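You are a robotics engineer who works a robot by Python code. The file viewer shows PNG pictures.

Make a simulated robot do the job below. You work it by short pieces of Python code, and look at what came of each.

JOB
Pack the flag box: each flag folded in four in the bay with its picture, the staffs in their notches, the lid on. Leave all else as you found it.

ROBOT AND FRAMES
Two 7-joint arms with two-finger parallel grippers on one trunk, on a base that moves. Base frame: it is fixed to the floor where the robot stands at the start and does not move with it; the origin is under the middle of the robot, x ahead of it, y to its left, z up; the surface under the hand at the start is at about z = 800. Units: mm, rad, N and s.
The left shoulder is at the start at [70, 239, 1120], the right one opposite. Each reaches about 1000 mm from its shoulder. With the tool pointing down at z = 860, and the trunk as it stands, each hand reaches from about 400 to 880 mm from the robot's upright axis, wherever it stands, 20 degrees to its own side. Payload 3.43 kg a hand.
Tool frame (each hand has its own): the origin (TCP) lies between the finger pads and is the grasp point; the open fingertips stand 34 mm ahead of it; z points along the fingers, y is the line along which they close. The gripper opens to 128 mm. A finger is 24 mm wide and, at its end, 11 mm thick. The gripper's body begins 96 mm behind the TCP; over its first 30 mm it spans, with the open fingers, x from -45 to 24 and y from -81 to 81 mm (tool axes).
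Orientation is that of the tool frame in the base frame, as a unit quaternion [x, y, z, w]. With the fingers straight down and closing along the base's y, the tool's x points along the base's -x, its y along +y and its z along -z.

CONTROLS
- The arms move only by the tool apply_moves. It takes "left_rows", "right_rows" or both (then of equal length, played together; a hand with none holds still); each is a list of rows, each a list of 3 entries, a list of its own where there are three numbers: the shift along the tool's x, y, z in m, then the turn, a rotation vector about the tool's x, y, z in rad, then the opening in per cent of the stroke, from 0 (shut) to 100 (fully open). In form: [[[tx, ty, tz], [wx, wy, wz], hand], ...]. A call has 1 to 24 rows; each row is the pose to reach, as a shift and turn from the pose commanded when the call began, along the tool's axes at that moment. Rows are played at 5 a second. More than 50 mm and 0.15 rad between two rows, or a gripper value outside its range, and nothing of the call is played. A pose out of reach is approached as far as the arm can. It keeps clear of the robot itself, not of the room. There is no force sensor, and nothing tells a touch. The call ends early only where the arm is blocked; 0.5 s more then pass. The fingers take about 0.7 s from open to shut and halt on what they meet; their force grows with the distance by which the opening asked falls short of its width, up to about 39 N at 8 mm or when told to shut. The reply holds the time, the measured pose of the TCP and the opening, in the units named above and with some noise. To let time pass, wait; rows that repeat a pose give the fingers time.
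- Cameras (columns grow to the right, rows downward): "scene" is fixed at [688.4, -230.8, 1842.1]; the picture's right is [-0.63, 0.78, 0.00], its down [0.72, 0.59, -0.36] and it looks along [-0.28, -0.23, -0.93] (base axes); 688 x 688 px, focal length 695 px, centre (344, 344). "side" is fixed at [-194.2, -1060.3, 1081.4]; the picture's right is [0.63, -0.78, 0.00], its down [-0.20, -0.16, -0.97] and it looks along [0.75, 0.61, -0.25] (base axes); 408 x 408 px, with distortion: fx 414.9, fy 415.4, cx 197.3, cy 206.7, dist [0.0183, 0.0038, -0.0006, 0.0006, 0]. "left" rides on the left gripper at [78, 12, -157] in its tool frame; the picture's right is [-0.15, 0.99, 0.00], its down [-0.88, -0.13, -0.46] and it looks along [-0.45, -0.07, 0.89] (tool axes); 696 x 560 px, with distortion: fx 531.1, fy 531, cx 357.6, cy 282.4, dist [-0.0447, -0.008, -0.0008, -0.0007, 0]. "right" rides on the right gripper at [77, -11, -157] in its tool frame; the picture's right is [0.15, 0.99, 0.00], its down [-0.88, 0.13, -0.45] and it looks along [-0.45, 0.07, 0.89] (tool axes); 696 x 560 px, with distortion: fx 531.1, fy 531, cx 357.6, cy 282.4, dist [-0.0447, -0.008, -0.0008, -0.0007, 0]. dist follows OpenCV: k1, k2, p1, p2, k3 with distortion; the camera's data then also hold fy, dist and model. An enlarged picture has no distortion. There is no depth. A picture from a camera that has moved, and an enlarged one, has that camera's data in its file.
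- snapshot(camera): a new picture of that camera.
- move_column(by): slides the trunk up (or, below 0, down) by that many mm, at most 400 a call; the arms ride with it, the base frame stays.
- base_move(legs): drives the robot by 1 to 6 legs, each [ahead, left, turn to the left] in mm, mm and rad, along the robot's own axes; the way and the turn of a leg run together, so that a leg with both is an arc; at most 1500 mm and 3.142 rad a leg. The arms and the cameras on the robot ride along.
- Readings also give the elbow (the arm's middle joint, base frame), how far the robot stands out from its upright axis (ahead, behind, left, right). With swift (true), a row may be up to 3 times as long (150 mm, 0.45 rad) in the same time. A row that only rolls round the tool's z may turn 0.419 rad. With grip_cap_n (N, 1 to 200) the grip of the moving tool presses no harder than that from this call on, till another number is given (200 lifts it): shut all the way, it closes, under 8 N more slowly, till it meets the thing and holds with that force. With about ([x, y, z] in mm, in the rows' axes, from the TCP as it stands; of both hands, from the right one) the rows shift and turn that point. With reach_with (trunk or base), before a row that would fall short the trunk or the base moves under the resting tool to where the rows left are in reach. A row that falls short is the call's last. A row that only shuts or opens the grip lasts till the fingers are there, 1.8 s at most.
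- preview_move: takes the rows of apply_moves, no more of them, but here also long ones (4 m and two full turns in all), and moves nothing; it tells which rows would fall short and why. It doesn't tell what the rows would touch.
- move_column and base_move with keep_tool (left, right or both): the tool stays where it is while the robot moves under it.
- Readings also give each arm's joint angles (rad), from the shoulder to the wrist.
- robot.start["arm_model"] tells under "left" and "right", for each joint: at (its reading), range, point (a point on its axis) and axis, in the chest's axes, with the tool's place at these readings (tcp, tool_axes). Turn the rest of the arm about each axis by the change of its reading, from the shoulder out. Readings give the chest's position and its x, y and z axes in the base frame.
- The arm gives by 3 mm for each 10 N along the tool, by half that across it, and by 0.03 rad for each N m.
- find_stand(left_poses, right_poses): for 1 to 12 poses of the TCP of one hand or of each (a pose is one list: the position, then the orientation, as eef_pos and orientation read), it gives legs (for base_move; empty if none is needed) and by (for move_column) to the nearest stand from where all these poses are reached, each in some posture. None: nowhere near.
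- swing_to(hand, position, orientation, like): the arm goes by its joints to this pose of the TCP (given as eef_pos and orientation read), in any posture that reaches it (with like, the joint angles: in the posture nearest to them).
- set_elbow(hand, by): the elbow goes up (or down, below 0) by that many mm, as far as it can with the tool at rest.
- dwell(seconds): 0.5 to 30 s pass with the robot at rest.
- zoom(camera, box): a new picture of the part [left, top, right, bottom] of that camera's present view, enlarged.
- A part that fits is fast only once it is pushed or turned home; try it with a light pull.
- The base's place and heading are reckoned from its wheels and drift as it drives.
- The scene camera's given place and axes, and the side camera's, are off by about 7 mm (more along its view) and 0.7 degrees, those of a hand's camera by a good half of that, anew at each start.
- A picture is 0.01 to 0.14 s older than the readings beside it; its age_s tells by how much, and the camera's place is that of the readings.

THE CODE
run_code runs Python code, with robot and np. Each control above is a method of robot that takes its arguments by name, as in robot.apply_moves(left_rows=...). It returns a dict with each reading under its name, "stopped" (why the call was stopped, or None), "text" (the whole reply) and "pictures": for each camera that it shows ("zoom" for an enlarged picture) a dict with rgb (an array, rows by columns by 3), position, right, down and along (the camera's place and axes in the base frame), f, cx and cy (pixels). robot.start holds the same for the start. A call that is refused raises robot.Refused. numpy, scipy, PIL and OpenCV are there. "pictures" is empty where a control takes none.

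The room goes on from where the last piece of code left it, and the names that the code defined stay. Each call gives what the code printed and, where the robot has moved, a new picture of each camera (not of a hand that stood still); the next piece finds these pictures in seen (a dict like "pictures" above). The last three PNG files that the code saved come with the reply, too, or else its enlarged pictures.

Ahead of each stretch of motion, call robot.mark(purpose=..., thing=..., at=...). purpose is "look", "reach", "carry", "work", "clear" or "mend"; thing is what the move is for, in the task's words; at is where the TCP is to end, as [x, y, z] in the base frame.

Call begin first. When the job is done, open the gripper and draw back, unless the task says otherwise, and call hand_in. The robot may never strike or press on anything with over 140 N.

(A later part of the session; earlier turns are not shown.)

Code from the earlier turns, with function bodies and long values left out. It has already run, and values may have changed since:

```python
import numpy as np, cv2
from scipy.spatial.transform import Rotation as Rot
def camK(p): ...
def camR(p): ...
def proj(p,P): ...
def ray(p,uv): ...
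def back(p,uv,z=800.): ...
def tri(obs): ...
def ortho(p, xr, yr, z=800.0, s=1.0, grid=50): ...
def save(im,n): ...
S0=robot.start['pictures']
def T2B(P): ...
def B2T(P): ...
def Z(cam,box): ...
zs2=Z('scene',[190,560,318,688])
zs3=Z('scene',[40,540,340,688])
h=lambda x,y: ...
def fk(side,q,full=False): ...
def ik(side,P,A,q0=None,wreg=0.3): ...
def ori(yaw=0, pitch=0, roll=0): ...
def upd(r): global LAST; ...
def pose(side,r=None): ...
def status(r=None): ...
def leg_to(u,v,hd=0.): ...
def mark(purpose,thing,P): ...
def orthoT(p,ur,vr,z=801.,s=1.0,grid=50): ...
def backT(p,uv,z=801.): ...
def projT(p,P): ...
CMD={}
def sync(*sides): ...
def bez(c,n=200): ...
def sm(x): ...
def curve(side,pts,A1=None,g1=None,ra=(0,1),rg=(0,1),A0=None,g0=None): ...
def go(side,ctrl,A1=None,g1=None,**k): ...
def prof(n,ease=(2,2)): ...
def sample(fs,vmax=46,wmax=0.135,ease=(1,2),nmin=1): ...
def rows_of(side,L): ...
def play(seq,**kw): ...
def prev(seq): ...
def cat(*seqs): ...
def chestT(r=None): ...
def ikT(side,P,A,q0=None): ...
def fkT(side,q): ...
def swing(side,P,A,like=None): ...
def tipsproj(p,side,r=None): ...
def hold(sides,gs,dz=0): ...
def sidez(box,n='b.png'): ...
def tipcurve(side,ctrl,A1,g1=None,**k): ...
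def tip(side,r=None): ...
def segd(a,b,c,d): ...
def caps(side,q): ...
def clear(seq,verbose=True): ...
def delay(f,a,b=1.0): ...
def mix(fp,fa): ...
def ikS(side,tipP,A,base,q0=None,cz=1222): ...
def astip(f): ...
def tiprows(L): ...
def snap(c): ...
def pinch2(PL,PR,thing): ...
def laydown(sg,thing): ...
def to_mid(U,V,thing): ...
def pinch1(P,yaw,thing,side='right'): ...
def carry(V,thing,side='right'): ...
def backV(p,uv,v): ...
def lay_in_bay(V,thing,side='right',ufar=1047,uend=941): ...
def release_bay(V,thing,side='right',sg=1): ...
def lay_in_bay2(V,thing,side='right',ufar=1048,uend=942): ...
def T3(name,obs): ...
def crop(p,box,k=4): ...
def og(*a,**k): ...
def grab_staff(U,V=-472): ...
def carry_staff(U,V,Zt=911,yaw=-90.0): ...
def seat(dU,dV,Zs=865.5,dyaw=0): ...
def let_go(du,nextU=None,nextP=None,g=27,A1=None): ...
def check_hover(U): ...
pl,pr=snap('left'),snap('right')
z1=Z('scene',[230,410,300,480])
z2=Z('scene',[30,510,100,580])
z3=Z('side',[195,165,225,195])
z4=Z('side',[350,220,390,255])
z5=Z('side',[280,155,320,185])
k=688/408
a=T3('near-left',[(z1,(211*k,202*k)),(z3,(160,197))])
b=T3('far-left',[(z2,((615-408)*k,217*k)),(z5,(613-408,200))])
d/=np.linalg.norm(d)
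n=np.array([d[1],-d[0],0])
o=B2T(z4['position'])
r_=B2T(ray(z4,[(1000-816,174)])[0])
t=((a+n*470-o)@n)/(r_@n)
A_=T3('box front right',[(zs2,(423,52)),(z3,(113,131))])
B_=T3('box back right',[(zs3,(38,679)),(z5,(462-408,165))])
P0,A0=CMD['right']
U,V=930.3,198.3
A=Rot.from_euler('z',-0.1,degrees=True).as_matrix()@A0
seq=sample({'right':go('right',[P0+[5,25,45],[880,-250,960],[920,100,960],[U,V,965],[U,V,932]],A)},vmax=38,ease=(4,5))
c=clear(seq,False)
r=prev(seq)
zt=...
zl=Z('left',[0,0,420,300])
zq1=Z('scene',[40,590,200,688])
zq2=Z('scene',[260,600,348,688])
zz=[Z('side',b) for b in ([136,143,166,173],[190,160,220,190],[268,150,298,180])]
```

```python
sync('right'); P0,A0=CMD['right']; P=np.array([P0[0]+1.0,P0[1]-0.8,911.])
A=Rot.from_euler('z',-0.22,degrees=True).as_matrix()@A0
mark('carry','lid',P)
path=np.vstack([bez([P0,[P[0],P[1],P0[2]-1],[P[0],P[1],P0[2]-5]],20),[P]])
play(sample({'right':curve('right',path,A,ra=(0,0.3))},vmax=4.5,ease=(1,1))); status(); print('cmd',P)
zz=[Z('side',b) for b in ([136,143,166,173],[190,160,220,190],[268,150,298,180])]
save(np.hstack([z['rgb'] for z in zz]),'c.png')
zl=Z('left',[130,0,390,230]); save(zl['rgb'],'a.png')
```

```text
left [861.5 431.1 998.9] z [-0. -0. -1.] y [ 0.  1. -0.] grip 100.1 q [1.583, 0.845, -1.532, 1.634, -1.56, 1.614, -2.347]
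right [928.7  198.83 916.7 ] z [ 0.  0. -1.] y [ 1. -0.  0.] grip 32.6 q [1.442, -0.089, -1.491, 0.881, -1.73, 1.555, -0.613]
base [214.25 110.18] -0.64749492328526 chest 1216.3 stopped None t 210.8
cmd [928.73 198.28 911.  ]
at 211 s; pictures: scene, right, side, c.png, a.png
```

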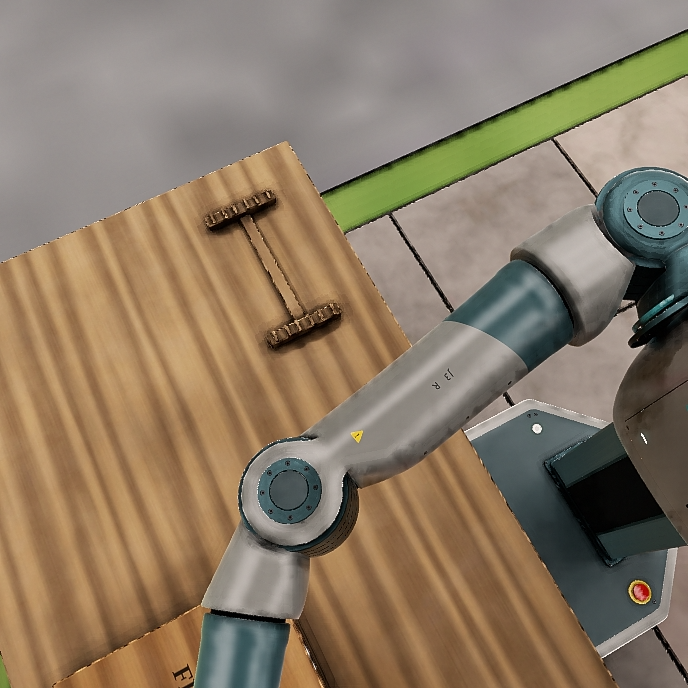

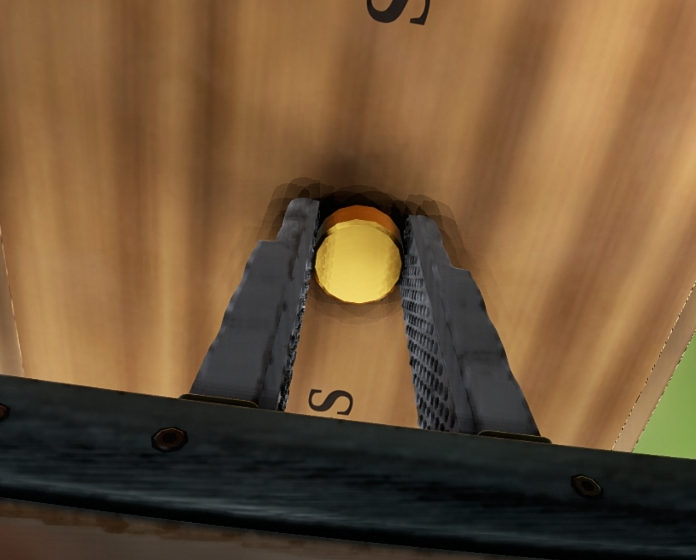

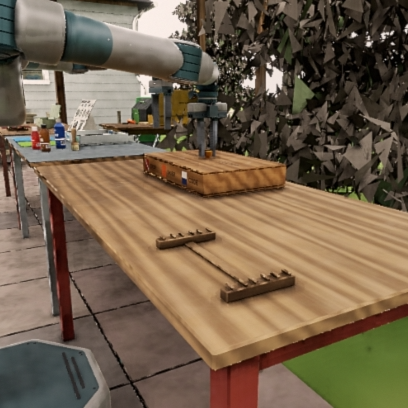

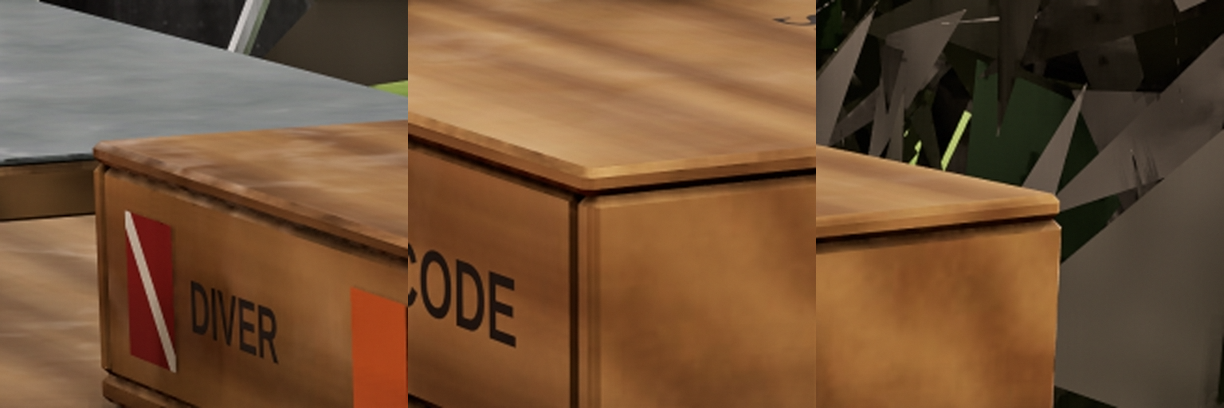

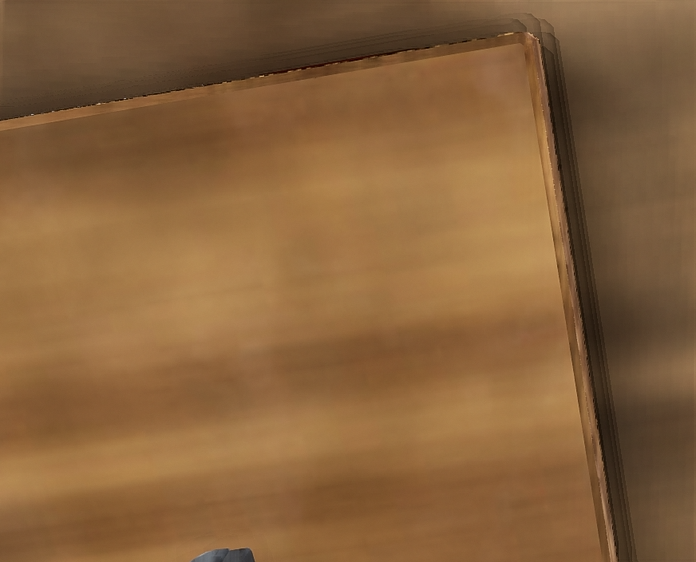

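```python
Pc,Ac=CMD['right']; P=np.array([Pc[0],Pc[1],916.])
mark('clear','lid',[720,20,1040])
play({'right':[(P,Ac,60)]}); sync('left')
seq=sample({'right':go('right',[P+[0,0,110],[850,130,1040],[720,20,1040]],None,128,rg=(0,0.3)),'left':go('left',[[800,430,1030],[720,420,1040]],None,128,rg=(0,0.5))},vmax=42,ease=(2,2))
c=clear(seq,False); print(min(x[0] for x in c)); r=prev(seq)
if 'short' not in r['text']:
    play(seq); status()
    zz=[Z('side',b) for b in ([136,143,166,173],[190,160,220,190],[268,150,298,180])]
    save(np.hstack([z['rgb'] for z in zz]),'c.png'); sidez([135,120,295,210],'b.png');
```

```text
47
11 rows; every row is in reach
left [ 720.18  417.69 1040.6 ] z [-0.  0. -1.] y [-0.  1.  0.] grip 128.1 q [1.648, 1.031, -1.491, 2.122, -1.464, 1.676, -2.033]
right [ 717.     21.63 1039.8 ] z [-0. -0. -1.] y [ 1.   -0.01 -0.  ] grip 128.1 q [1.574, 0.51, -1.408, 2.049, -1.492, 1.716, -0.031]
base [214.15 110.14] -0.64749492328526 chest 1218.9 stopped None t 215.2
at 215 s; pictures: scene, right, left, side, c.png, b.png
```

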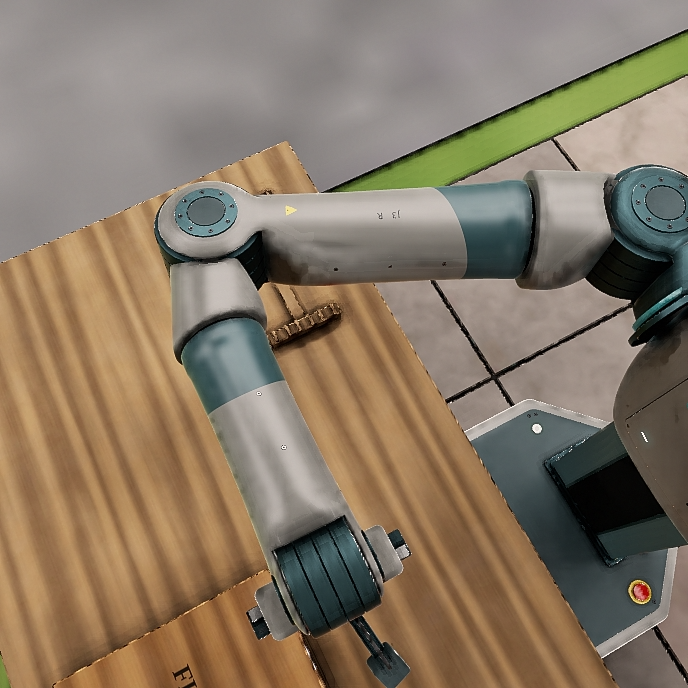

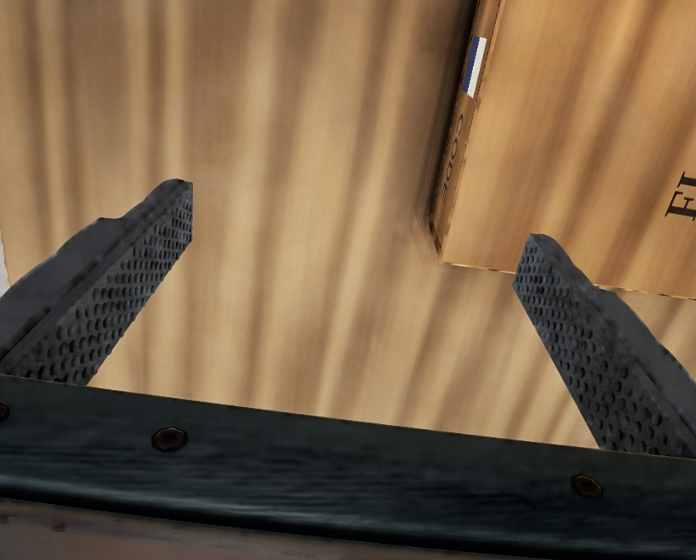

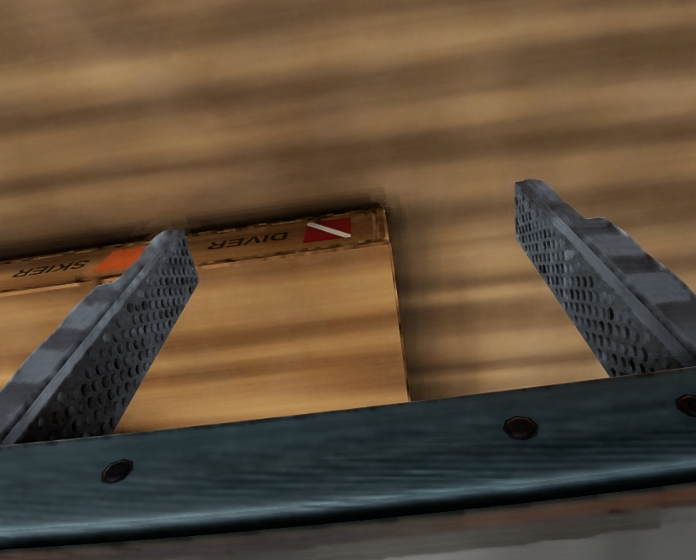

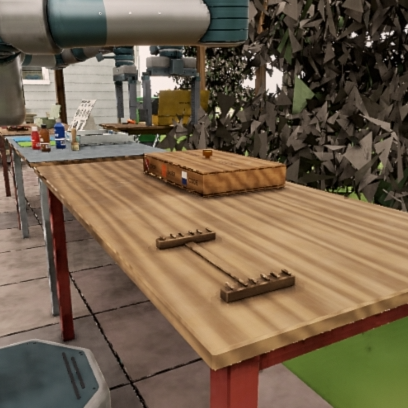

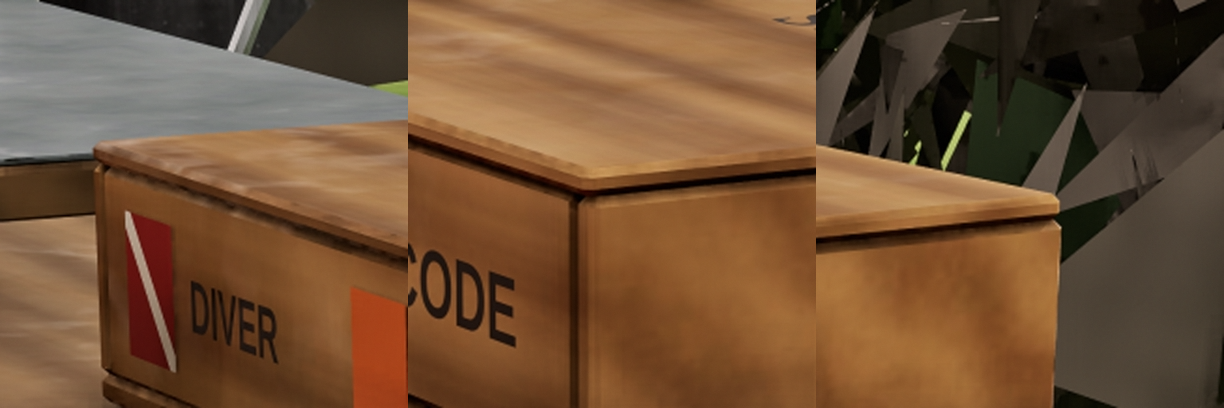

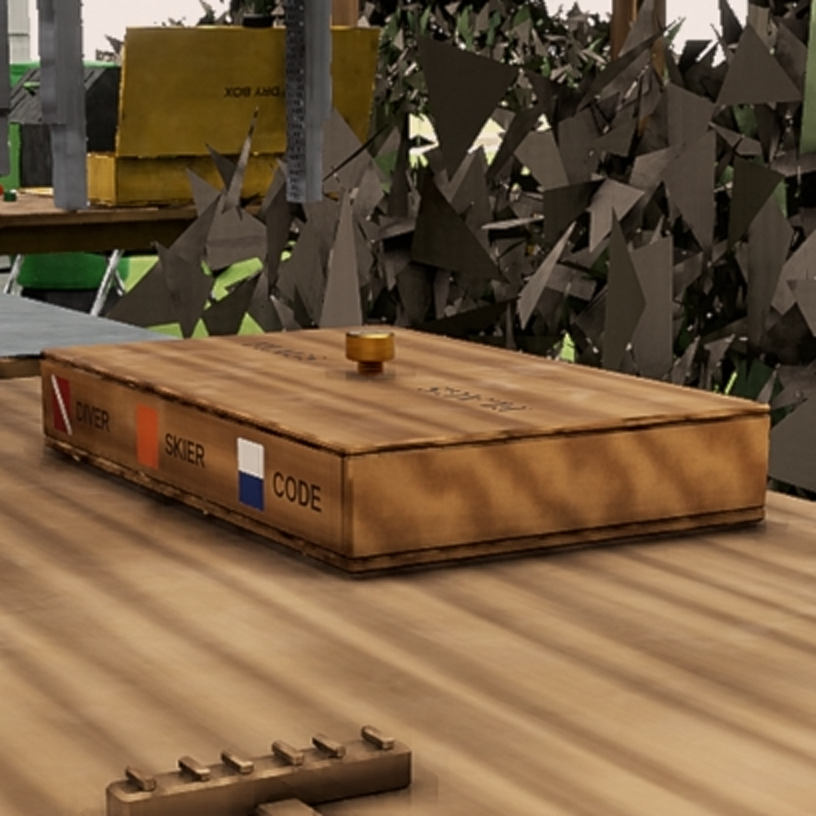

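Request:
hand_in()

```text
Handed in.
```

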